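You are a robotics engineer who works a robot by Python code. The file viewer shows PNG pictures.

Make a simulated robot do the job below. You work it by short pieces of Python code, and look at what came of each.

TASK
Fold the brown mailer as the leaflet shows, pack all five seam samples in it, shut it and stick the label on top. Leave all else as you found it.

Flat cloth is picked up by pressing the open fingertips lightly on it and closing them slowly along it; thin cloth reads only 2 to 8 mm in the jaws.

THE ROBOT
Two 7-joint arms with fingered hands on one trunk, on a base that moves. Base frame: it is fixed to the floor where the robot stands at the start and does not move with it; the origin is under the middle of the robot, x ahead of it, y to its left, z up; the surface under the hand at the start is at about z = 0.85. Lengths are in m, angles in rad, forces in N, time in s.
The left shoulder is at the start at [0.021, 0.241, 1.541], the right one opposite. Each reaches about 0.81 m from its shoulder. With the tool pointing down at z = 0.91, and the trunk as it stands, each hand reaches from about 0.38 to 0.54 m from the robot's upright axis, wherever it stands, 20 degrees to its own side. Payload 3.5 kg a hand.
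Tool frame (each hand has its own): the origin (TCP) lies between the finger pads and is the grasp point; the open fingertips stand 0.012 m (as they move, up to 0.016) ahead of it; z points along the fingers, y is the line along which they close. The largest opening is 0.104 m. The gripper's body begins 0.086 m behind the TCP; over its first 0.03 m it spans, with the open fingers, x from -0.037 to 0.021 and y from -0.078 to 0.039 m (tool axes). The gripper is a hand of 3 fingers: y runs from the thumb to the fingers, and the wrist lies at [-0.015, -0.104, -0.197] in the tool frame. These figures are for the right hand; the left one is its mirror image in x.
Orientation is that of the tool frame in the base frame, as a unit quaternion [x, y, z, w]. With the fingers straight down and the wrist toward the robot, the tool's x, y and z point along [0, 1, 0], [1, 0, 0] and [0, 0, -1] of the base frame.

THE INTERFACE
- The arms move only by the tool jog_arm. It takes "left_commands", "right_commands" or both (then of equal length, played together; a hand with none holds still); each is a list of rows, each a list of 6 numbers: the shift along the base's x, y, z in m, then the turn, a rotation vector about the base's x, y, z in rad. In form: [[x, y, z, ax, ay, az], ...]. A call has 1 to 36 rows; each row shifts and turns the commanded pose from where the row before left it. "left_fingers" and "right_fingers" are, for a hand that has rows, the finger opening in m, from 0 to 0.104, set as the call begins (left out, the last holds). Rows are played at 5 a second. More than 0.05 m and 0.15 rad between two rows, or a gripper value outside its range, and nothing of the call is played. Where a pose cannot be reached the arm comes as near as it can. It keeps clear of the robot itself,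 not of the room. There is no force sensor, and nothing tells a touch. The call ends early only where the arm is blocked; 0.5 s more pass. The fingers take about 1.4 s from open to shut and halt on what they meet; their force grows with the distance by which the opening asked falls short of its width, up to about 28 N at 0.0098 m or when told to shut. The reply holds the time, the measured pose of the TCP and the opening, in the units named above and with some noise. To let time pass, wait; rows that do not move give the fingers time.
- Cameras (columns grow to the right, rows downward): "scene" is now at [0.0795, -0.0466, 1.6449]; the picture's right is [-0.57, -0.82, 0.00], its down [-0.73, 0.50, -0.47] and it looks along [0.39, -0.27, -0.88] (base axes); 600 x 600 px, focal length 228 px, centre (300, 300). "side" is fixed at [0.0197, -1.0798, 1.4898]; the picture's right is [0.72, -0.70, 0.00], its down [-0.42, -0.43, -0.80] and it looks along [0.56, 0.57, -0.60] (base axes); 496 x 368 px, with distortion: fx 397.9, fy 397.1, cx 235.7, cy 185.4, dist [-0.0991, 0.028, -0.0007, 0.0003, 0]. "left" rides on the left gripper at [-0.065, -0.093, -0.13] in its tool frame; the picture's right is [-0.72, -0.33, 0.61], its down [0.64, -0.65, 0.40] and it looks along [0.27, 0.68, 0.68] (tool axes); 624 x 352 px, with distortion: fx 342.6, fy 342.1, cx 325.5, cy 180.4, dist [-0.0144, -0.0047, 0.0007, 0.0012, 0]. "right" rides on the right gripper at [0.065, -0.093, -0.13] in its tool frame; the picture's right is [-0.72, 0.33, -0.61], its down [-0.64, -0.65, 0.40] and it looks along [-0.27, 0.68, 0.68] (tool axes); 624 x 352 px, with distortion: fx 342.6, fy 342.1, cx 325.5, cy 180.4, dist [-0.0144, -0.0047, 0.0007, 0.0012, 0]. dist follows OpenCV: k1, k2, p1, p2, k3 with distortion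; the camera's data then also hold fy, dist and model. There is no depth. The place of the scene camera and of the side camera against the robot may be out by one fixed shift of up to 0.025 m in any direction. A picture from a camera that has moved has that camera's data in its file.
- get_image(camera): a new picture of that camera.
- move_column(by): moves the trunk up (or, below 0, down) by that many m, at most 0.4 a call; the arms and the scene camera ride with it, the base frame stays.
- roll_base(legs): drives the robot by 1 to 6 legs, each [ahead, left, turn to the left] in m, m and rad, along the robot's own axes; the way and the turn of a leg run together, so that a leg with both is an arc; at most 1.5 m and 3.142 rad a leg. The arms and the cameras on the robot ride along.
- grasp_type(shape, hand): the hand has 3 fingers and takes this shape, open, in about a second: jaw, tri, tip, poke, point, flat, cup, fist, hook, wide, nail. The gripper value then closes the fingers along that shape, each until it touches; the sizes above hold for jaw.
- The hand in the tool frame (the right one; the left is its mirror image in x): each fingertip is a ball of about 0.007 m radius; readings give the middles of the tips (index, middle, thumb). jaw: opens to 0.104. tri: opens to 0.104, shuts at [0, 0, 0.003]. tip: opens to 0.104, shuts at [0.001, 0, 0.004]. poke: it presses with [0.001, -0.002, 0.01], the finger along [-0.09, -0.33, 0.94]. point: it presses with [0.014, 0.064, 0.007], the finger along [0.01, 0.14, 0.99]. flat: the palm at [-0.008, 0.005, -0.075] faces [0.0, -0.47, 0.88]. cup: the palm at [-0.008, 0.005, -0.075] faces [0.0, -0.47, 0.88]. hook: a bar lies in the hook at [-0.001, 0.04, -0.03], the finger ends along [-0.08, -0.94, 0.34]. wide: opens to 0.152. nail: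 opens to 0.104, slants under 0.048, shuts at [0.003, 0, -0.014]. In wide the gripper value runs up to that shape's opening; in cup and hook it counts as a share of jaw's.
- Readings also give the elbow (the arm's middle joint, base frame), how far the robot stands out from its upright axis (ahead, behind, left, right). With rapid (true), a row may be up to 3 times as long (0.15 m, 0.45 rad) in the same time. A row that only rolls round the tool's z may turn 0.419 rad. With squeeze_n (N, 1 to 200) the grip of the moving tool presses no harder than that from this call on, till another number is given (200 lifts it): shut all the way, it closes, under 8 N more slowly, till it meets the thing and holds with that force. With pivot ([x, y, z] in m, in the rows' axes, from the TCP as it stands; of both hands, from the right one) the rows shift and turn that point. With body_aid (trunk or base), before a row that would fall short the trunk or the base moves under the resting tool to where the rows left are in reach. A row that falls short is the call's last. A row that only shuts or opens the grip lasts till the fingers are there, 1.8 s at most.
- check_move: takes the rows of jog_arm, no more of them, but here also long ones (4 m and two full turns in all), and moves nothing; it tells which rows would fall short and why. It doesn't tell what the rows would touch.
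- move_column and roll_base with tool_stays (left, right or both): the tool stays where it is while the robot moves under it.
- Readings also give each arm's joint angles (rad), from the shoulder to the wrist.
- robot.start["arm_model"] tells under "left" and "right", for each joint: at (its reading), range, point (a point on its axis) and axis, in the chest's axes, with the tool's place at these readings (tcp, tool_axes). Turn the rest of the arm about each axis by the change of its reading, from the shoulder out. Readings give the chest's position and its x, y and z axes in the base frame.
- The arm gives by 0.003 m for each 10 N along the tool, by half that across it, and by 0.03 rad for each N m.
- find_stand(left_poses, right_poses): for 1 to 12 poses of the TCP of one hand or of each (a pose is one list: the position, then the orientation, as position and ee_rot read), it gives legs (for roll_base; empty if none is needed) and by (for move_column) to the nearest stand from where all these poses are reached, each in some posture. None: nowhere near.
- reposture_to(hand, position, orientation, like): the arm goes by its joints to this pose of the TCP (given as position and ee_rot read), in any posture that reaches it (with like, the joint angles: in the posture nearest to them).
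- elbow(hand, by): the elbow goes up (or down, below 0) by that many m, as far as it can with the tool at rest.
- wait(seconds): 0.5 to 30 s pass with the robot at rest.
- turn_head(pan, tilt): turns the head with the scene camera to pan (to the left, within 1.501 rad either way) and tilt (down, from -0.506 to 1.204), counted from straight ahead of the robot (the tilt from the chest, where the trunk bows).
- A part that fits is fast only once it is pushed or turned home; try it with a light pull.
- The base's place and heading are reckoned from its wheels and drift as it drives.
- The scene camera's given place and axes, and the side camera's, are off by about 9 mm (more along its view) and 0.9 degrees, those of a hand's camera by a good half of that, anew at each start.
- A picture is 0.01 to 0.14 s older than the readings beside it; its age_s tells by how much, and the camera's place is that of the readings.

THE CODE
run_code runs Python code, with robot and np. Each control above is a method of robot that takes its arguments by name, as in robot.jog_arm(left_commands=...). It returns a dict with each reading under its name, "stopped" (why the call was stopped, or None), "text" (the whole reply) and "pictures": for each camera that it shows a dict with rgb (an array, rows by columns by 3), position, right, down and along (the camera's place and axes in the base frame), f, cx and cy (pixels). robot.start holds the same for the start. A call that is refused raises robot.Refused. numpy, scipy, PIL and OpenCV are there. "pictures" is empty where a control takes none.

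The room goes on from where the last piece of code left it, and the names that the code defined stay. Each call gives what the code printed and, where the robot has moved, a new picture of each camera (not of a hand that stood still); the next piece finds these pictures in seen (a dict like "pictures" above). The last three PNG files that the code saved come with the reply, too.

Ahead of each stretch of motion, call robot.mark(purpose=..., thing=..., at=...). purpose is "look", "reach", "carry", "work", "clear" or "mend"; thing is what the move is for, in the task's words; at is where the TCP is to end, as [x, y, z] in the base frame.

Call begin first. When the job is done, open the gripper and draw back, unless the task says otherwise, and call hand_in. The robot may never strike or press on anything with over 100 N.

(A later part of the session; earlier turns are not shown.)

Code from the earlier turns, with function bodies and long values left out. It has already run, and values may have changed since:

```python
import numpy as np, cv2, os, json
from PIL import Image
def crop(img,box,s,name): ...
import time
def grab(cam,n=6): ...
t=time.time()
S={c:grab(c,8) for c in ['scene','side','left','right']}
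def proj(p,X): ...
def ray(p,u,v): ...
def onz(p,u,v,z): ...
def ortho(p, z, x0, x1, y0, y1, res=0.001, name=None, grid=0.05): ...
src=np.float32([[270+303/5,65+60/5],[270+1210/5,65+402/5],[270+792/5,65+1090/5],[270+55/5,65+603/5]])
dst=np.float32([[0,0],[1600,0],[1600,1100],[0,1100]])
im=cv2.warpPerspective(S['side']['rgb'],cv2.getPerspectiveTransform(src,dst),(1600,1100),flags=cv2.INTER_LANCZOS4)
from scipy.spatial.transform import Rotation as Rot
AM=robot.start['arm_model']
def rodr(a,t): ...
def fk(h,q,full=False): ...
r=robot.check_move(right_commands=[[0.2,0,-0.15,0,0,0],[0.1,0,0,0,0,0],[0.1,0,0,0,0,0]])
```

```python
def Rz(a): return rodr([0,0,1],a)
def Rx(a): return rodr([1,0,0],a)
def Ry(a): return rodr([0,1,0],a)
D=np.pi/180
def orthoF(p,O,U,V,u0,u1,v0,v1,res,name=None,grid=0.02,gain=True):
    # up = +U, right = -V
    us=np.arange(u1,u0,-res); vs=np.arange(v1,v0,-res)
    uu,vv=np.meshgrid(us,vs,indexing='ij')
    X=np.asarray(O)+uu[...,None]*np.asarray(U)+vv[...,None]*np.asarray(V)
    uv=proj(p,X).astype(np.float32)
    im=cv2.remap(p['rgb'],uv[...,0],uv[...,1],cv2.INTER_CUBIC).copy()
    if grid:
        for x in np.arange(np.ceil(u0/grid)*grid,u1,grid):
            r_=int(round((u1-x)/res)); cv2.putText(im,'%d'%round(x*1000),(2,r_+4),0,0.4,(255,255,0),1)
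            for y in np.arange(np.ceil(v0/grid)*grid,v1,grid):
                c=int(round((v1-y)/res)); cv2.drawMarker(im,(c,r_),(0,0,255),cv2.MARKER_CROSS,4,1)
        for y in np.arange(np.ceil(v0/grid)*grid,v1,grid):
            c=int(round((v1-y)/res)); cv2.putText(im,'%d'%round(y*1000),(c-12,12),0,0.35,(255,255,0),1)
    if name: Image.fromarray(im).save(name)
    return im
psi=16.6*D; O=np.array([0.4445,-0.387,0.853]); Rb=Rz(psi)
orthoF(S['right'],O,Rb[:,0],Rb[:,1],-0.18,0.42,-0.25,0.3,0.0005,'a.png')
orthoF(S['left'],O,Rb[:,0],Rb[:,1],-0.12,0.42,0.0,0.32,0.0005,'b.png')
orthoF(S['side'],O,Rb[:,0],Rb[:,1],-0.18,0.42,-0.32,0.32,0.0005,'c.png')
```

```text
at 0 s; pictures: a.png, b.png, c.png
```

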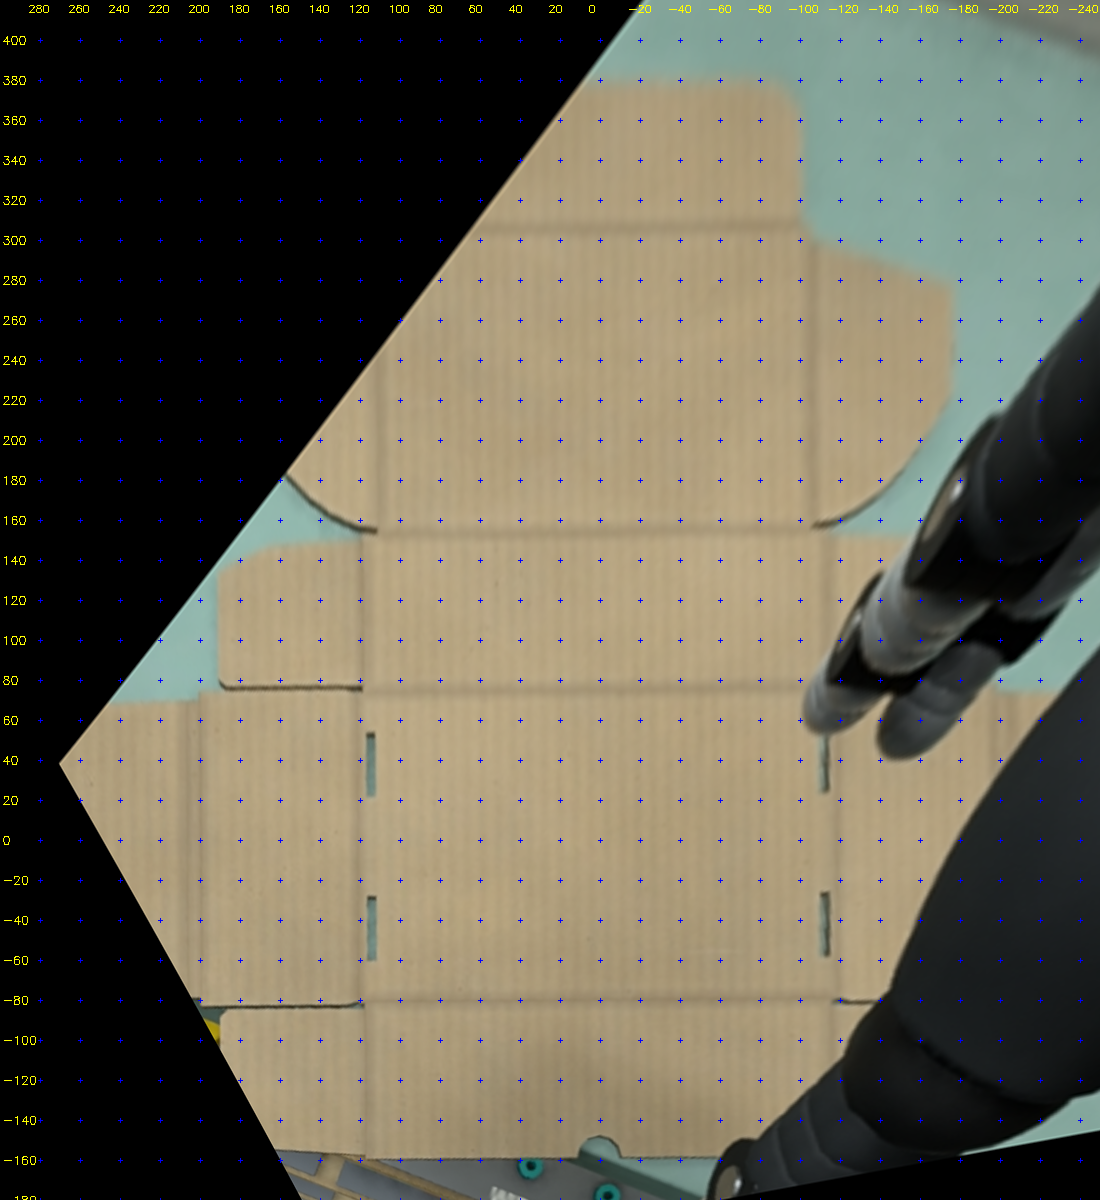

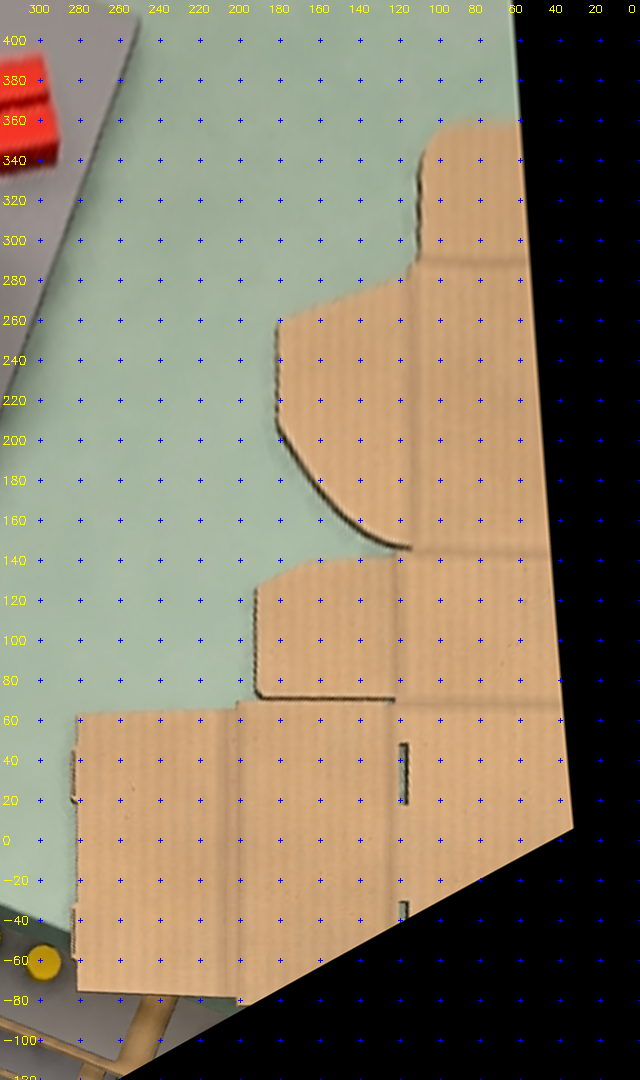

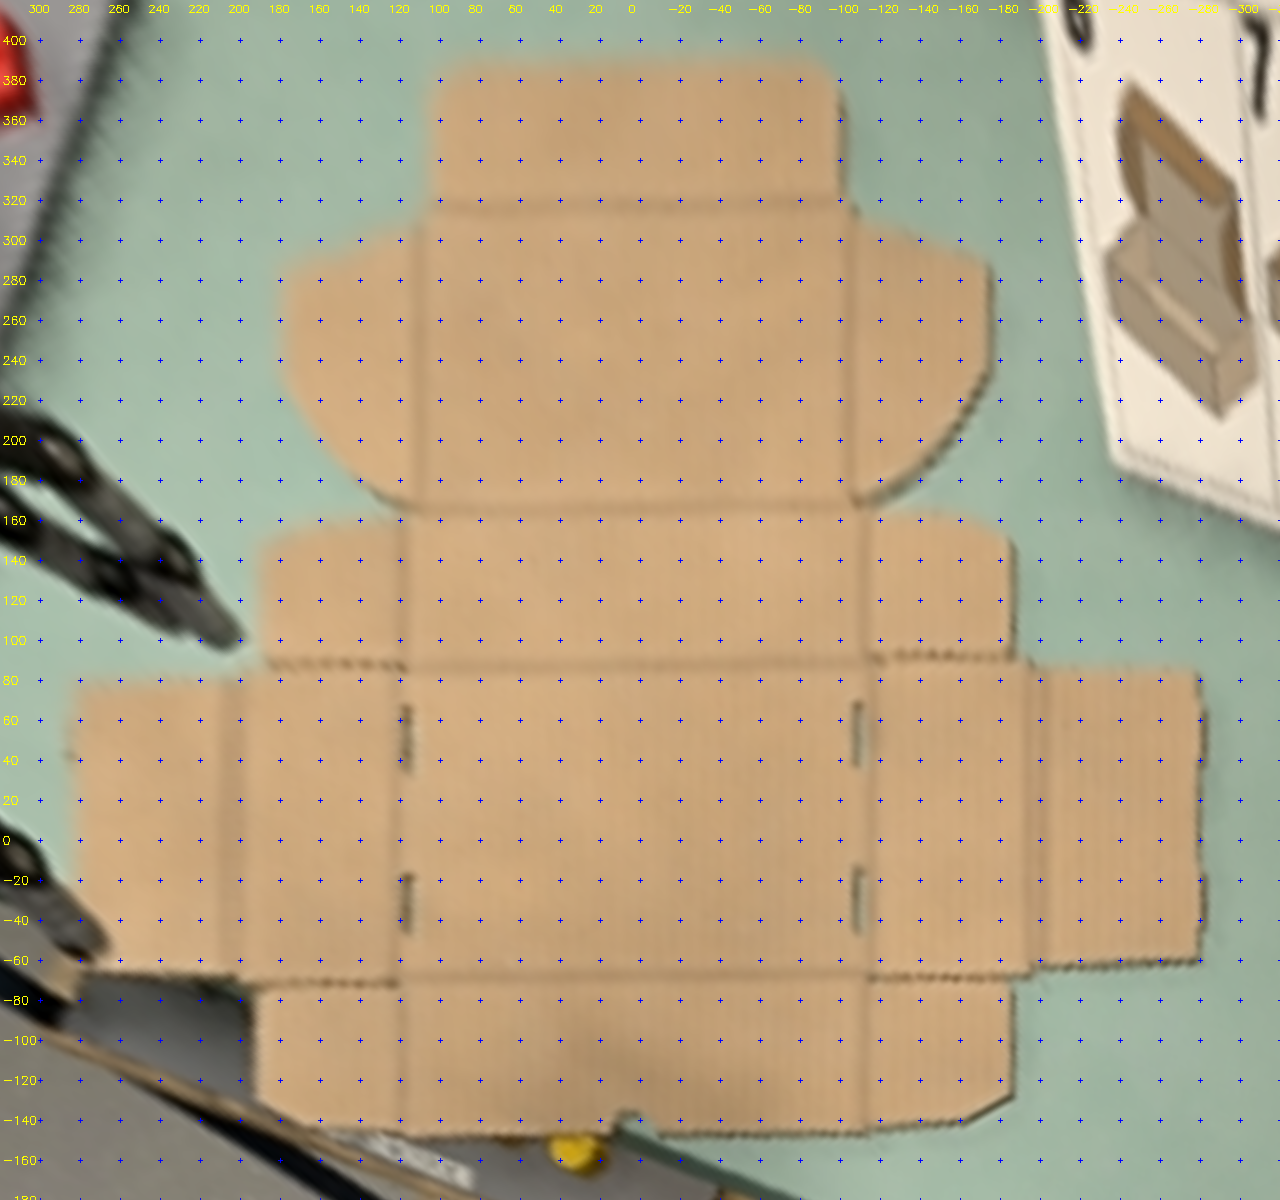

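```python
p0=np.array(robot.start['right_position'])
for z in [0.88,1.05]:
  for x in [0.5,0.55,0.6,0.65,0.7,0.75,0.8,0.85,0.9]:
    t=np.array([x,-0.225,z])
    r=robot.check_move(right_commands=[list(t-p0)+[0,0,0]])
    print(z,x,r['text'].split('\n')[0][:230])
q=[0.707,0.707,0,0]
print(robot.find_stand(left_poses=[[0.73,0.2,0.86]+q,[0.5,0.22,0.86]+q,[0.69,0.03,0.86]+q,[0.42,-0.35,0.9]+q]))
```

```text
0.88 0.5 right hand would fall short: row 1 (row 1: the arm is stretched; short by 0.016 m and 0.0 rad; the last pose is in reach with the trunk moved by -0.1 m; with body_aid the robot looks for a place from which the rows are in reach)
0.88 0.55 right hand would fall short: row 1 (row 1: the arm is stretched; short by 0.057 m and 0.0 rad; the last pose is in reach with the trunk moved by -0.15 m; with body_aid the robot looks for a place from which the rows are in reach)
0.88 0.6 right hand would fall short: row 1 (row 1: the arm is stretched; short by 0.099 m and 0.0 rad; the last pose is in reach with the trunk moved by -0.2 m; with body_aid the robot looks for a place from which the rows are in reach)
0.88 0.65 right hand would fall short: row 1 (row 1: the arm is stretched; short by 0.142 m and 0.0 rad; the last pose is in reach with the trunk moved by -0.3 m; with body_aid the robot looks for a place from which the rows are in reach)
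0.88 0.7 right hand would fall short: row 1 (row 1: the arm is stretched; short by 0.186 m and 0.0 rad; the last pose is in reach with the trunk moved by -0.35 m; with body_aid the robot looks for a place from which the rows are in reach)
0.88 0.75 right hand would fall short: row 1 (row 1: the arm is stretched; short by 0.231 m and 0.0 rad; the last pose is in reach with the trunk moved by -0.45 m; with body_aid the robot looks for a place from which the rows are in reach)
0.88 0.8 right hand would fall short: row 1 (row 1: the arm is stretched; short by 0.276 m and 0.0 rad; the last pose is in reach with the trunk moved by -0.5 m; with body_aid the robot looks for a place from which the rows are in reach)
0.88 0.85 right hand would fall short: row 1 (row 1: the arm is stretched; short by 0.322 m and 0.0 rad; no clear posture reaches the last pose from here; it does with the base 0.2 m ahead and 0.0 to the left and the trunk moved by -0.3; wi
0.88 0.9 right hand would fall short: row 1 (row 1: the arm is stretched; short by 0.369 m and 0.0 rad; no clear posture reaches the last pose from here; it does with the base 0.3 m ahead and 0.0 to the left and the trunk moved by -0.3; wi
1.05 0.5 every row is in reach
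1.05 0.55 every row is in reach
1.05 0.6 every row is in reach
1.05 0.65 right hand would fall short: row 1 (row 1: the arm is stretched; short by 0.024 m and 0.0 rad; the last pose is in reach with the trunk moved by -0.15 m; with body_aid the robot looks for a place from which the rows are in reach)
1.05 0.7 right hand would fall short: row 1 (row 1: the arm is stretched; short by 0.081 m and 0.0 rad; the last pose is in reach with the trunk moved by -0.15 m; with body_aid the robot looks for a place from which the rows are in reach)
1.05 0.75 right hand would fall short: row 1 (row 1: the arm is stretched; short by 0.136 m and 0.0 rad; the last pose is in reach with the trunk moved by -0.35 m; with body_aid the robot looks for a place from which the rows are in reach)
1.05 0.8 right hand would fall short: row 1 (row 1: the arm is stretched; short by 0.191 m and 0.0 rad; no clear posture reaches the last pose from here; it does with the base 0.1 m ahead and 0.0 to the left and the trunk moved by -0.3; wi
1.05 0.85 right hand would fall short: row 1 (row 1: the arm is stretched; short by 0.243 m and 0.0 rad; no clear posture reaches the last pose from here; it does with the base 0.2 m ahead and 0.0 to the left and the trunk moved by -0.15; w
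1.05 0.9 right hand would fall short: row 1 (row 1: the arm is stretched; short by 0.296 m and 0.0 rad; no clear posture reaches the last pose from here; it does with the base 0.2 m ahead and 0.0 to the left and the trunk moved by -0.3; wi
{'stopped': None, 'text': 'legs: [[0.075, -0.15, 0.0], [0.0, 0.0, -0.262]]\nby: -0.4', 'legs': [[0.075, -0.15, 0.0], [0.0, 0.0, -0.262]], 'by': -0.4, 'pictures': {}}
at 0 s; pictures: scene, side
```

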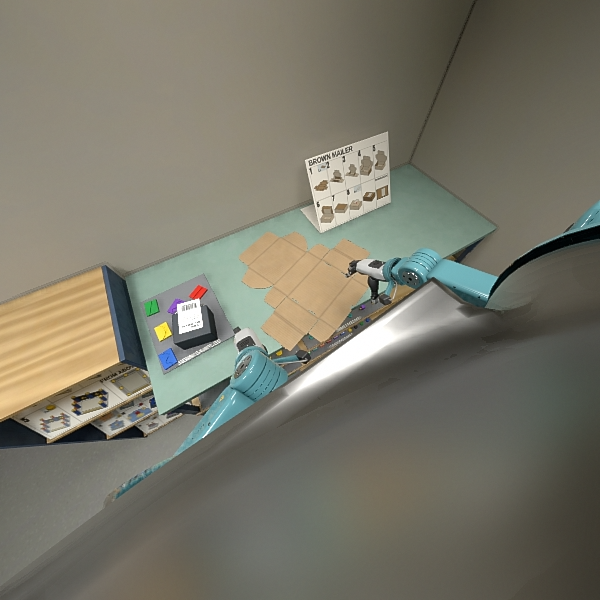

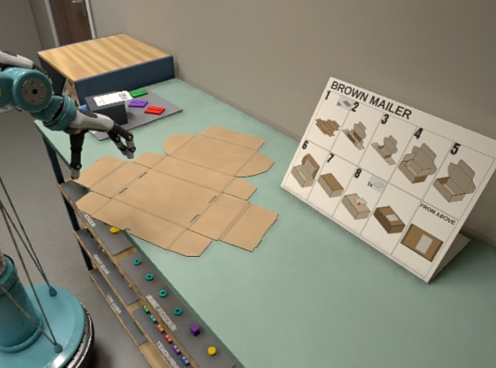

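```python
def pose(r,h): return np.array(r[h+'_position']),Rot.from_quat(r[h+'_ee_rot']).as_matrix()
pr,Rr=pose(robot.start,'right')
# side camera offset estimate (apparent +0.012 along box u): shift camera
ps=dict(S['side']); ps['position']=S['side']['position']+np.array([-0.010,-0.005,0])
orthoF(ps,pr,-Rr[:,2],-Rr[:,1],-0.03,0.3,-0.1,0.25,0.0004,'a.png')
orthoF(S['right'],pr,-Rr[:,2],Rr[:,1],-0.03,0.16,-0.12,0.1,0.0003,'b.png')
crop(S['right']['rgb'],(300,60,480,220),6,'c.png')
```

```text
at 0 s; pictures: a.png, b.png, c.png
```

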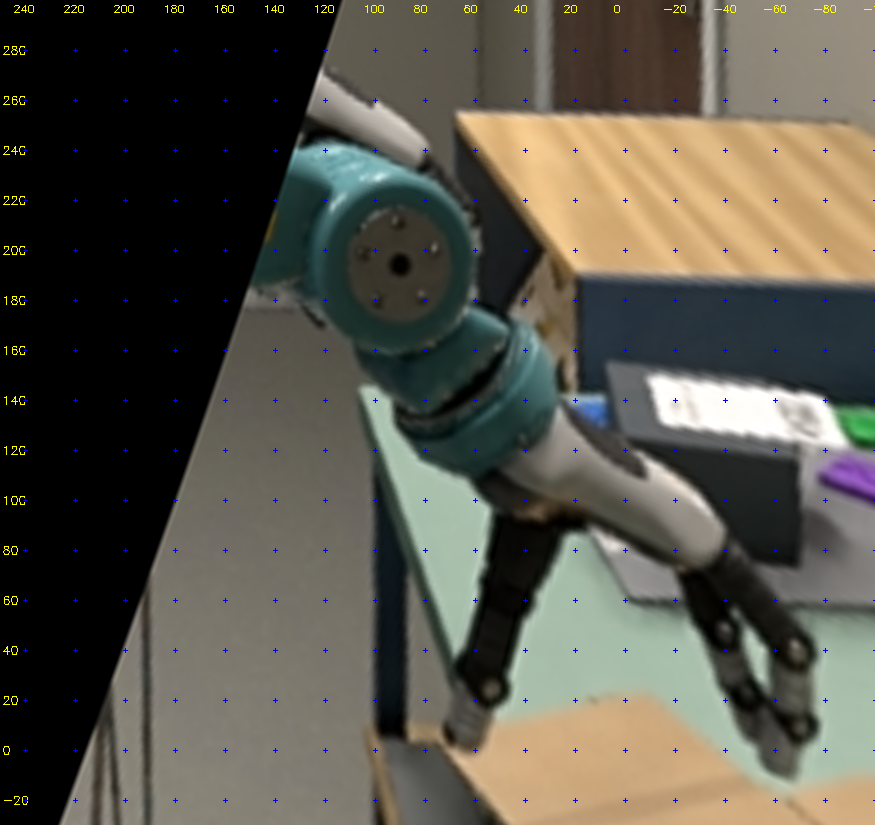

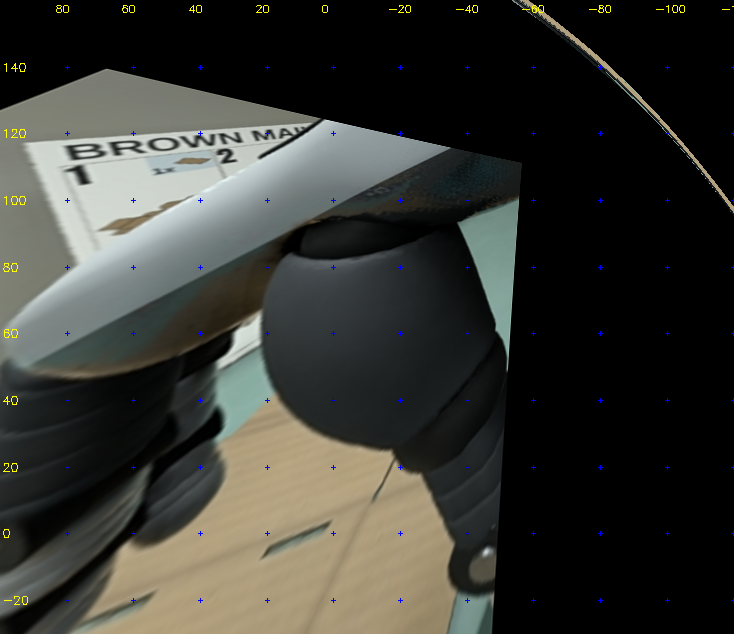

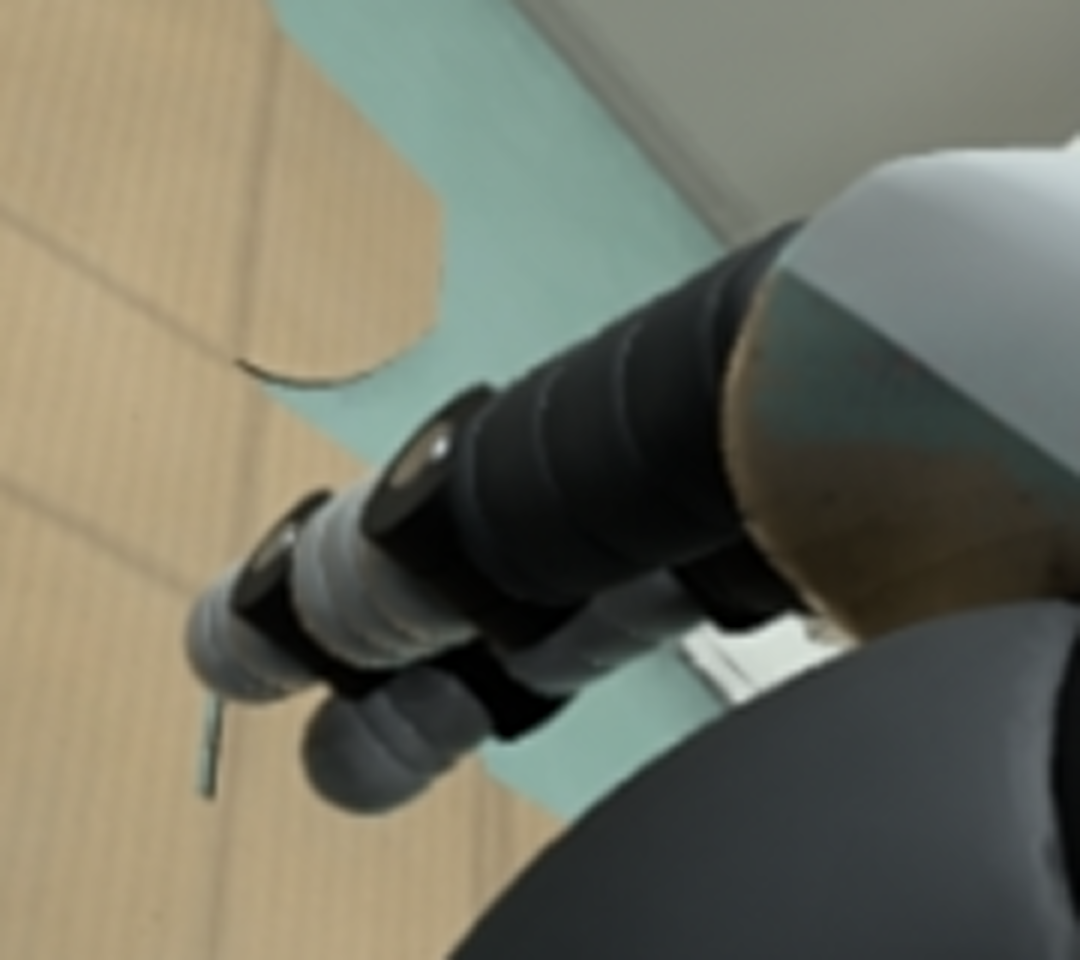

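```python
lib=r'''
import numpy as np, cv2
from PIL import Image
from scipy.spatial.transform import Rotation as Rot, Slerp
from scipy.optimize import least_squares
R0=np.array([[0,1,0],[1,0,0],[0,0,-1.]]).T
def rv(R): return Rot.from_matrix(R).as_rotvec()
def rm(v): return Rot.from_rotvec(v).as_matrix()
def unit(v): v=np.asarray(v,float); return v/np.linalg.norm(v)
def ori(z,y):
    z=unit(z); y=np.asarray(y,float); y=unit(y-(y@z)*z); return np.stack([np.cross(y,z),y,z],1)
LIM={h:np.array(AM[h]['range']) for h in AM}
def ikstep(h,q,P,R,it=30,null=0.05):
    q=np.array(q,float); lo,hi=LIM[h].T
    mid=np.array([0.3,0.5,0,1.4,0,0,0]); wn=np.array([0.2,1,0.5,0,0.25,0.6,0.25])
    for k in range(it):
        p,A,pts,axs=fk(h,q,True)
        e=np.r_[P-p,0.25*rv(R@A.T)]
        J=np.vstack([np.cross(axs,p-pts).T,0.25*axs.T])
        Ji=J.T@np.linalg.inv(J@J.T+1e-4*np.eye(6))
        g=-wn*(q-mid)+3*(np.maximum(0,lo+0.3-q)-np.maximum(0,q-hi+0.3))/0.3
        dq=Ji@e+(null if k<it-8 else 0)*(np.eye(7)-Ji@J)@g
        dq*=min(1,0.2/(np.abs(dq).max()+1e-9))
        q=np.clip(q+dq,lo,hi)
    p,A=fk(h,q)
    return q,np.linalg.norm(P-p),np.linalg.norm(rv(R@A.T))
def interp(P0,R0_,P1,R1,n):
    w=rv(R1@R0_.T)
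    return [(P0+(P1-P0)*(i/n),rm(w*i/n)@R0_) for i in range(1,n+1)]
def iktrack(h,q,poses,chest,verbose=True):
    cp,cR=chest
    p,A=fk(h,q); out=[]
    for (P,R) in poses:
        Pc=cR.T@(np.asarray(P)-cp); Rc=cR.T@R
        n=int(max(1,np.ceil(np.linalg.norm(Pc-p)/0.05),np.ceil(np.linalg.norm(rv(Rc@A.T))/0.2)))
        me=0;mr=0
        for (a,b) in interp(p,A,Pc,Rc,n):
            q,e,er=ikstep(h,q,a,b,it=16); me=max(me,e);mr=max(mr,er)
        p,A=Pc,Rc
        _,_,pts,_=fk(h,q,True)
        if verbose: print(h[0],np.round(q,2),'err %.3f %.2f'%(me,mr),'elb',pts[3].round(2),'wr',pts[5].round(2))
        out.append(q)
    return out
# ---- box model (box frame: u back, v left, w up; origin middle of floor's top face)
BU,BV,HW,EV,LV=0.0775,0.1195,0.0785,0.1165,0.1085
HS,TS,HI,LL,TL=0.0795,0.007,0.076,0.1515,0.073
def T(R=np.eye(3),t=(0,0,0)):
    M=np.eye(4);M[:3,:3]=R;M[:3,3]=t;return M
def hinge(p,a,ang):
    R=rodr(a,ang);p=np.array(p,float);return T(R,p-R@p)
ANG0=dict(F=0,B=0,lid=0,tuck=0,eFL=0,eFR=0,eBL=0,eBR=0,sL=0,sR=0,tL=0,tR=0,iL=0,iR=0,dL=0,dR=0)
def panels(ang={}):
    a={k:v*np.pi/180 for k,v in {**ANG0,**ang}.items()}
    P={}
    P['base']=(np.eye(4),[(-BU,-BV),(-BU,BV),(BU,BV),(BU,-BV)])
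    TF=hinge((-BU,0,0),(0,1,0),a['F']);TB=hinge((BU,0,0),(0,-1,0),a['B'])
    u1=BU+HW
    P['F']=(TF,[(-BU,EV),(-u1,EV),(-u1,0.011),(-u1+0.008,0.007),(-u1+0.011,0),(-u1+0.008,-0.007),(-u1,-0.011),(-u1,-EV),(-BU,-EV)])
    P['B']=(TB,[(BU,EV),(u1,EV),(u1,-EV),(BU,-EV)])
    TLd=TB@hinge((u1,0,0),(0,-1,0),a['lid']);u2=u1+LL
    P['lid']=(TLd,[(u1,LV),(u2-0.006,LV),(u2,0.103),(u2,-0.103),(u2-0.006,-LV),(u1,-LV)])
    u3=u2+TL
    P['tuck']=(TLd@hinge((u2,0,0),(0,-1,0),a['tuck']),[(u2,0.103),(u3-0.02,0.103),(u3-0.006,0.097),(u3,0.083),(u3,-0.083),(u3-0.006,-0.097),(u3-0.02,-0.103),(u2,-0.103)])
    for s,n in((1,'L'),(-1,'R')):
        ear=[(BU+0.0025,EV),(BU+0.0025,EV+0.072),(BU+0.060,EV+0.072),(BU+0.073,EV+0.048),(BU+0.0765,EV)]
        P['eB'+n]=(TB@hinge((0,s*EV,0),(s,0,0),a['eB'+n]),[(u,s*v) for u,v in ear])
        P['eF'+n]=(TF@hinge((0,s*EV,0),(s,0,0),a['eF'+n]),[(-u,s*v) for u,v in ear])
        T1=hinge((0,s*BV,0),(s,0,0),a['s'+n]);v1=BV+HS;v2=v1+TS;v3=v2+HI
        P['s'+n]=(T1,[(-BU,s*BV),(-BU,s*v1),(BU,s*v1),(BU,s*BV)])
        T2=T1@hinge((0,s*v1,0),(s,0,0),a['t'+n])
        P['t'+n]=(T2,[(-0.0735,s*v1),(-0.0735,s*v2),(0.0735,s*v2),(0.0735,s*v1)])
        T3=T2@hinge((0,s*v2,0),(s,0,0),a['i'+n])
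        P['i'+n]=(T3,[(u,s*v) for u,v in [(-0.0735,v2),(-0.071,v3),(-0.054,v3),(-0.053,v3+0.003),(-0.028,v3+0.003),(-0.027,v3),(0.027,v3),(0.028,v3+0.003),(0.053,v3+0.003),(0.054,v3),(0.071,v3),(0.0735,v2)]])
        P['d'+n]=(TLd@hinge((0,s*LV,0),(s,0,0),a['d'+n]),[(u,s*v) for u,v in [(u1+0.002,LV),(u1+0.005,LV+0.014),(u1+0.014,LV+0.029),(u1+0.029,LV+0.044),(u1+0.048,LV+0.058),(u1+0.069,LV+0.069),(u1+0.123,LV+0.069),(u1+0.145,LV)]])
        for k,uc in enumerate((0.0405,-0.0405)):
            P['slot%s%d'%(n,k)]=(np.eye(4),[(uc-0.016,s*0.111),(uc-0.016,s*0.1155),(uc+0.016,s*0.1155),(uc+0.016,s*0.111)])
    return P
def polys(Tb,ang={}):
    out={}
    for k,(M,pl) in panels(ang).items():
        X=np.array([[u,v,0,1] for u,v in pl]); out[k]=(X@(Tb@M).T)[:,:3]
    return out
def pt(Tb,ang,panel,u,v,w=0):
    return (Tb@panels(ang)[panel][0]@np.array([u,v,w,1]))[:3]
def overlay(p,pl,box=None,s=2,name=None,pts=None,col=(255,0,0)):
    H,W=p['rgb'].shape[:2]
    x0,y0,x1,y1=box or (0,0,W,H)
    im=cv2.resize(p['rgb'][y0:y1,x0:x1],None,fx=s,fy=s,interpolation=cv2.INTER_CUBIC)
    def pix(X): return (proj(p,X)-[x0,y0]+PIXOFF)*s-0.5
    for k,X in (pl or {}).items():
        for a,b in zip(X,np.roll(X,-1,0)):
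            L=a+(b-a)*np.linspace(0,1,8)[:,None]; uv=pix(L)
            d=L-p['position']; ok=(d@p['along'])/np.linalg.norm(d,axis=1)>0.4
            for i in range(7):
                if ok[i] and ok[i+1]: cv2.line(im,tuple((uv[i]*16).astype(int).tolist()),tuple((uv[i+1]*16).astype(int).tolist()),col,1,cv2.LINE_AA,4)
    for X in (pts if pts is not None else []):
        uv=pix(np.array(X)[:3]); 
        if abs(uv).max()<1e4:
            if len(X)>3: cv2.circle(im,tuple(uv.astype(int).tolist()),int(s*p['f']*X[3]/np.linalg.norm(np.array(X[:3])-p['position'])),(0,255,255),1,cv2.LINE_AA)
            else: cv2.drawMarker(im,tuple(uv.astype(int).tolist()),(0,255,255),cv2.MARKER_CROSS,9,1)
    if name: Image.fromarray(im).save(name)
    return im
PIXOFF=0.5
'''
open('lib1.py','w').write(lib); exec(lib)
# IK study in chest frame (robot square to final box; floor middle 0.3625 ahead)
for zc in [1.27,1.22]:
    ch=(np.array([0,0,zc]),np.eye(3)); B=np.array([0.3625,0,0.852])
    print('zc',zc)
    qL=np.array(AM['left']['at']);qR=np.array(AM['right']['at'])
    sL=(np.array([0.28,-0.045,1.066]),R0); sR=(np.array([0.286,-0.414,1.033]),R0)
    g=np.array([0.28,-0.02,0.852])
    for yaw in [-20,-45,-65]:
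        z=Rz(yaw*D)@[1,0,0]
        print(' L fingers beneath',yaw); iktrack('left',qL,[sL,(g+[0,0,0.03],ori(z,[0,0,-1])),(np.array([0.22,0.098,0.95]),ori(Rz(-21*D)@z,[0,0,-1]))],ch)
        print(' L thumb beneath',yaw); iktrack('left',qL,[(g,ori(z+[0,0,-0.3],[0,0,1])),(np.array([0.22,0.098,0.95]),ori(Rz(-21*D)@z+[0,0,-0.5],[0,0,1]))],ch)
    print(' R back ear'); 
    iktrack('right',qR,[(B+[0.12,-0.15,0.07],ori([0,1,-0.2],[0,0,-1])),(B+[0.11,-0.13,0.05],ori([-0.1,1,-0.3],[1,0,-1])),(B+[0.07,-0.13,0.06],ori([0,1,-0.7],[1,0,0.2]))],ch)
```

```text
zc 1.27
 L fingers beneath -20
l [ 0.11 -0.4  -0.96  2.22 -0.88 -2.01  0.29] err 0.042 0.14 elb [ 0.07  0.1  -0.26] wr [ 0.18 -0.02 -0.04]
l [-0.85 -0.4  -0.48  2.02 -0.38 -0.43  2.82] err 0.028 0.10 elb [-0.17  0.11 -0.2 ] wr [ 0.09  0.04 -0.29]
l [-0.94  0.29 -0.25  2.51  0.37 -0.74  2.62] err 0.026 0.05 elb [-0.2   0.32 -0.19] wr [ 0.06  0.22 -0.23]
 L thumb beneath -20
l [-0.09  0.24 -1.22  1.31 -2.26 -1.22  2.34] err 0.000 0.00 elb [ 0.    0.28 -0.3 ] wr [ 0.08  0.07 -0.46]
l [-0.26  1.01 -1.11  2.15 -2.22 -0.83  2.45] err 0.000 0.00 elb [-0.01  0.48 -0.18] wr [ 0.06  0.26 -0.33]
 L fingers beneath -45
l [ 0.11 -0.4  -0.96  2.22 -0.88 -2.01  0.29] err 0.042 0.14 elb [ 0.07  0.1  -0.26] wr [ 0.18 -0.02 -0.04]
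l [-0.64 -0.13 -0.4   2.13  0.25 -0.8   2.37] err 0.033 0.11 elb [-0.14  0.19 -0.25] wr [ 0.13  0.11 -0.28]
l [-0.7   0.52 -0.09  2.49  0.98 -0.99  2.29] err 0.000 0.00 elb [-0.13  0.39 -0.22] wr [ 0.13  0.27 -0.22]
 L thumb beneath -45
l [ 0.12  0.45 -1.37  1.37 -2.39 -1.05  2.71] err 0.000 0.00 elb [ 0.06  0.35 -0.28] wr [ 0.14  0.15 -0.46]
l [ 0.49  1.15 -1.72  2.04 -2.44 -0.86  2.94] err 0.000 0.00 elb [ 0.09  0.5  -0.13] wr [ 0.14  0.31 -0.33]
 L fingers beneath -65
l [ 0.11 -0.4  -0.96  2.22 -0.88 -2.01  0.29] err 0.042 0.14 elb [ 0.07  0.1  -0.26] wr [ 0.18 -0.02 -0.04]
l [-0.46 -0.03 -0.3   2.1   0.61 -1.12  2.1 ] err 0.038 0.13 elb [-0.09  0.22 -0.28] wr [ 0.18  0.15 -0.28]
l [-0.45  0.61 -0.1   2.34  1.29 -1.25  2.06] err 0.000 0.00 elb [-0.06  0.41 -0.24] wr [ 0.19  0.29 -0.22]
 L thumb beneath -65
l [-0.14  0.23 -0.55  1.29 -0.54  1.06  0.61] err 0.000 0.00 elb [ 0.    0.29 -0.3 ] wr [ 0.2   0.18 -0.46]
l [-0.16  0.89 -0.62  1.87 -0.45  0.98  0.98] err 0.000 0.00 elb [ 0.01  0.46 -0.2 ] wr [ 0.22  0.32 -0.33]
 R back ear
r [ 0.53  0.33 -0.18  1.28  1.11 -1.67  1.75] err 0.000 0.00 elb [ 0.19 -0.33 -0.23] wr [ 0.47 -0.32 -0.21]
r [ 0.31  0.44 -0.3   1.49  1.2  -1.11  1.08] err 0.000 0.00 elb [ 0.13 -0.36 -0.26] wr [ 0.41 -0.31 -0.25]
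r [ 0.06  0.55 -0.31  1.74  1.39 -0.67  0.13] err 0.000 0.00 elb [ 0.06 -0.39 -0.26] wr [ 0.33 -0.31 -0.27]
zc 1.22
 L fingers beneath -20
l [ 0.21 -0.4  -0.93  2.23 -1.02 -2.01  0.08] err 0.094 0.35 elb [ 0.09  0.1  -0.26] wr [ 0.19 -0.02 -0.02]
l [-0.9  -0.4  -0.6   2.18 -0.48 -0.57  2.86] err 0.080 0.30 elb [-0.18  0.11 -0.19] wr [ 0.09  0.03 -0.23]
l [-1.03  0.3  -0.23  2.51  0.32 -0.86  2.68] err 0.127 0.26 elb [-0.21  0.32 -0.17] wr [ 0.04  0.22 -0.23]
 L thumb beneath -20
l [-0.13  0.31 -1.19  1.58 -2.22 -1.09  2.19] err 0.000 0.00 elb [-0.01  0.31 -0.29] wr [ 0.08  0.07 -0.41]
l [-0.35  1.09 -1.01  2.35 -2.12 -0.74  2.33] err 0.000 0.00 elb [-0.02  0.5  -0.16] wr [ 0.06  0.26 -0.28]
 L fingers beneath -45
l [ 0.21 -0.4  -0.93  2.23 -1.02 -2.01  0.08] err 0.094 0.35 elb [ 0.09  0.1  -0.26] wr [ 0.19 -0.02 -0.02]
l [-0.64 -0.13 -0.47  2.3   0.15 -0.95  2.48] err 0.086 0.33 elb [-0.14  0.19 -0.25] wr [ 0.13  0.11 -0.23]
l [-0.7   0.51 -0.01  2.51  0.99 -1.14  2.41] err 0.059 0.14 elb [-0.13  0.39 -0.22] wr [ 0.13  0.28 -0.2 ]
 L thumb beneath -45
l [ 0.09  0.54 -1.32  1.64 -2.33 -0.9   2.6 ] err 0.000 0.00 elb [ 0.05  0.37 -0.27] wr [ 0.14  0.15 -0.41]
l [ 0.43  1.27 -1.58  2.22 -2.44 -0.75  2.96] err 0.000 0.00 elb [ 0.07  0.52 -0.11] wr [ 0.14  0.31 -0.28]
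 L fingers beneath -65
l [ 0.21 -0.4  -0.93  2.23 -1.02 -2.01  0.08] err 0.094 0.35 elb [ 0.09  0.1  -0.26] wr [ 0.19 -0.02 -0.02]
l [-0.43 -0.01 -0.34  2.27  0.55 -1.25  2.25] err 0.093 0.35 elb [-0.08  0.23 -0.28] wr [ 0.18  0.15 -0.23]
l [-0.4   0.64 -0.04  2.48  1.34 -1.33  2.22] err 0.000 0.00 elb [-0.05  0.42 -0.23] wr [ 0.19  0.29 -0.17]
 L thumb beneath -65
l [-0.19  0.33 -0.6   1.56 -0.51  0.88  0.68] err 0.000 0.00 elb [-0.01  0.32 -0.29] wr [ 0.2   0.18 -0.41]
l [-0.17  1.   -0.58  2.06 -0.39  0.88  1.03] err 0.000 0.00 elb [ 0.01  0.49 -0.18] wr [ 0.22  0.32 -0.28]
 R back ear
r [ 0.58  0.42 -0.27  1.4   1.24 -1.69  1.91] err 0.000 0.00 elb [ 0.2  -0.36 -0.22] wr [ 0.47 -0.32 -0.16]
r [ 0.36  0.53 -0.34  1.63  1.23 -1.14  1.25] err 0.000 0.00 elb [ 0.14 -0.38 -0.24] wr [ 0.41 -0.31 -0.2 ]
r [ 0.11  0.64 -0.32  1.88  1.3  -0.69  0.36] err 0.000 0.00 elb [ 0.07 -0.41 -0.24] wr [ 0.33 -0.31 -0.22]
at 0 s; pictures: none, as the robot has not moved
```

```python
KEYS=['left_position','left_ee_rot','left_width','right_position','right_ee_rot','right_width']
ST=dict(robot.start)
def upd(r,show=True):
    ST.update({k:v for k,v in r.items() if k!='pictures'})
    if show: print(r['text'])
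    return r
robot.mark(purpose='reach',thing='brown mailer',at=[0.28,-0.045,1.066])
r=upd(robot.roll_base(legs=[[0.005,-0.295,-0.078]],tool_stays='left'))
if not r['stopped']:
    r=upd(robot.move_column(by=-0.24,tool_stays='both'))
    r=upd(robot.turn_head(pan=0.0,tilt=0.55),False); print(r['head pan, tilt'])
```

```text
clock: 6.3
left_position: [0.277, -0.0473, 1.0662]
left_ee_rot: [0.705, 0.71, -0.002, 0.002]
left_width: 0.1034
left_shape: jaw
left_fingertips: [[-0.0062, 0.0579, 0.0029], [0.0105, 0.0588, 0.0039], [0.0, -0.0592, 0.0023]]
left_joint angles: [-0.091, 1.075, -0.913, 2.21, -0.173, -1.049, 1.429]
left_elbow: [0.0498, 0.1934, 1.3784]
right_position: [0.2493, -0.7317, 1.0341]
right_ee_rot: [0.731, 0.682, 0.0, 0.0]
right_width: 0.1039
right_shape: jaw
right_fingertips: [[0.0064, 0.0576, 0.0027], [-0.0115, 0.0589, 0.0038], [0.0003, -0.0587, 0.002]]
right_joint angles: [-0.574, 0.73, 0.087, 1.848, 0.555, -0.623, 0.206]
right_elbow: [-0.1125, -0.7375, 1.3421]
trunk travel left (down, up): [-0.634, 0.12]
robot x, y, heading: [-0.0068, -0.2993, -0.073]
stands out: [0.362, 0.24, 0.568, 0.511]
chest position: [-0.0053, -0.2994, 1.5403]
chest axes: [[0.9975, -0.0702, -0.003], [0.0702, 0.9975, 0.0001], [0.003, -0.0004, 1.0]]
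head pan, tilt: [-0.6, 1.077]
clock: 8.1
left_position: [0.2771, -0.0469, 1.0666]
left_ee_rot: [0.705, 0.71, -0.001, 0.002]
left_width: 0.1034
left_shape: jaw
left_fingertips: [[-0.0062, 0.0579, 0.0029], [0.0105, 0.0588, 0.0039], [0.0, -0.0592, 0.0023]]
left_joint angles: [-0.052, 1.222, -0.848, 2.466, -0.028, -1.201, 1.417]
left_elbow: [0.0622, 0.2149, 1.3426]
left hand out of reach, approached as far as the arm can: row 1
right_position: [0.2494, -0.7315, 1.0346]
right_ee_rot: [0.731, 0.682, -0.001, 0.0]
right_width: 0.1039
right_shape: jaw
right_fingertips: [[0.0064, 0.0576, 0.0027], [-0.0115, 0.0589, 0.0038], [0.0003, -0.0587, 0.002]]
right_joint angles: [-0.709, 0.812, 0.276, 2.1, 0.618, -0.785, 0.29]
right_elbow: [-0.1256, -0.7548, 1.2975]
trunk travel left (down, up): [-0.56, 0.194]
robot x, y, heading: [-0.0068, -0.2991, -0.073]
stands out: [0.362, 0.24, 0.585, 0.536]
chest position: [-0.0025, -0.2986, 1.4661]
chest axes: [[0.9975, -0.07, -0.0103], [0.07, 0.9975, 0.0], [0.0103, -0.0007, 0.9999]]
head pan, tilt: [-0.6, 1.077]
[-0.002, 0.552]
at 10 s; pictures: scene, right, side
```

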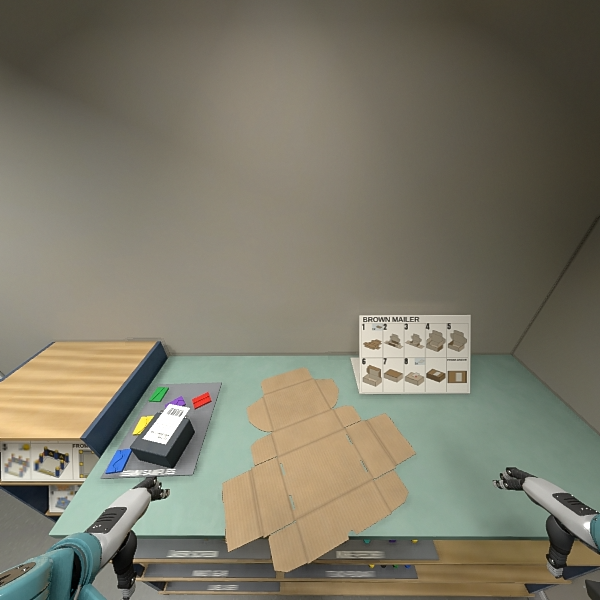

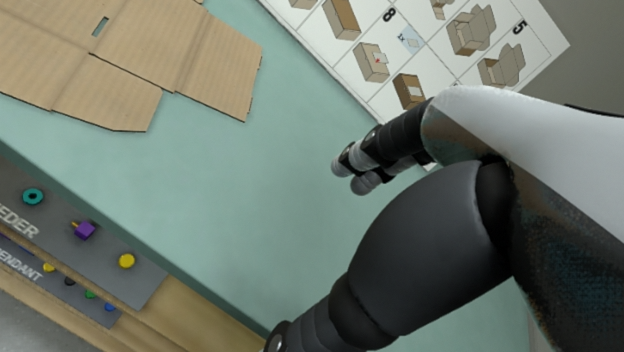

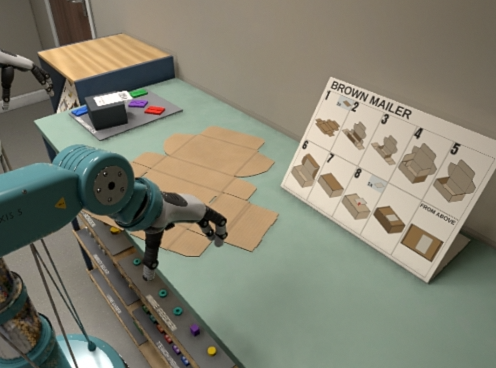

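```python
S1={c:grab(c,4) for c in ['scene','side','right']}
from scipy.ndimage import map_coordinates, gaussian_filter
def Tbox(x,y,z,psi): return T(Rz(psi),(x,y,z))
def corr(p,c):
    # c: shift in camera axes (3), turn in camera axes (3)
    A=np.stack([p['right'],p['down'],p['along']],1); U,_,Vt=np.linalg.svd(A);A=U@Vt
    q=dict(p); q['position']=p['position']+A@np.asarray(c[:3]); A=A@rm(c[3:6])
    q['right'],q['down'],q['along']=A.T
    return q
Tb=Tbox(0.443,-0.387,0.852,16.7*D)
orthoF(S1['scene'],O,Rb[:,0],Rb[:,1],-0.18,0.42,-0.32,0.32,0.0005,'a.png')
orthoF(S1['right'],O,Rb[:,0],Rb[:,1],-0.2,0.12,-0.32,0.02,0.0004,'b.png')
p=S1['right']
src=np.float32([[257,0],[518,0],[570,47],[378,120]])
crop(S1['right']['rgb'],(250,0,580,130),4,'c.png')
```

```text
at 10 s; pictures: a.png, b.png, c.png
```

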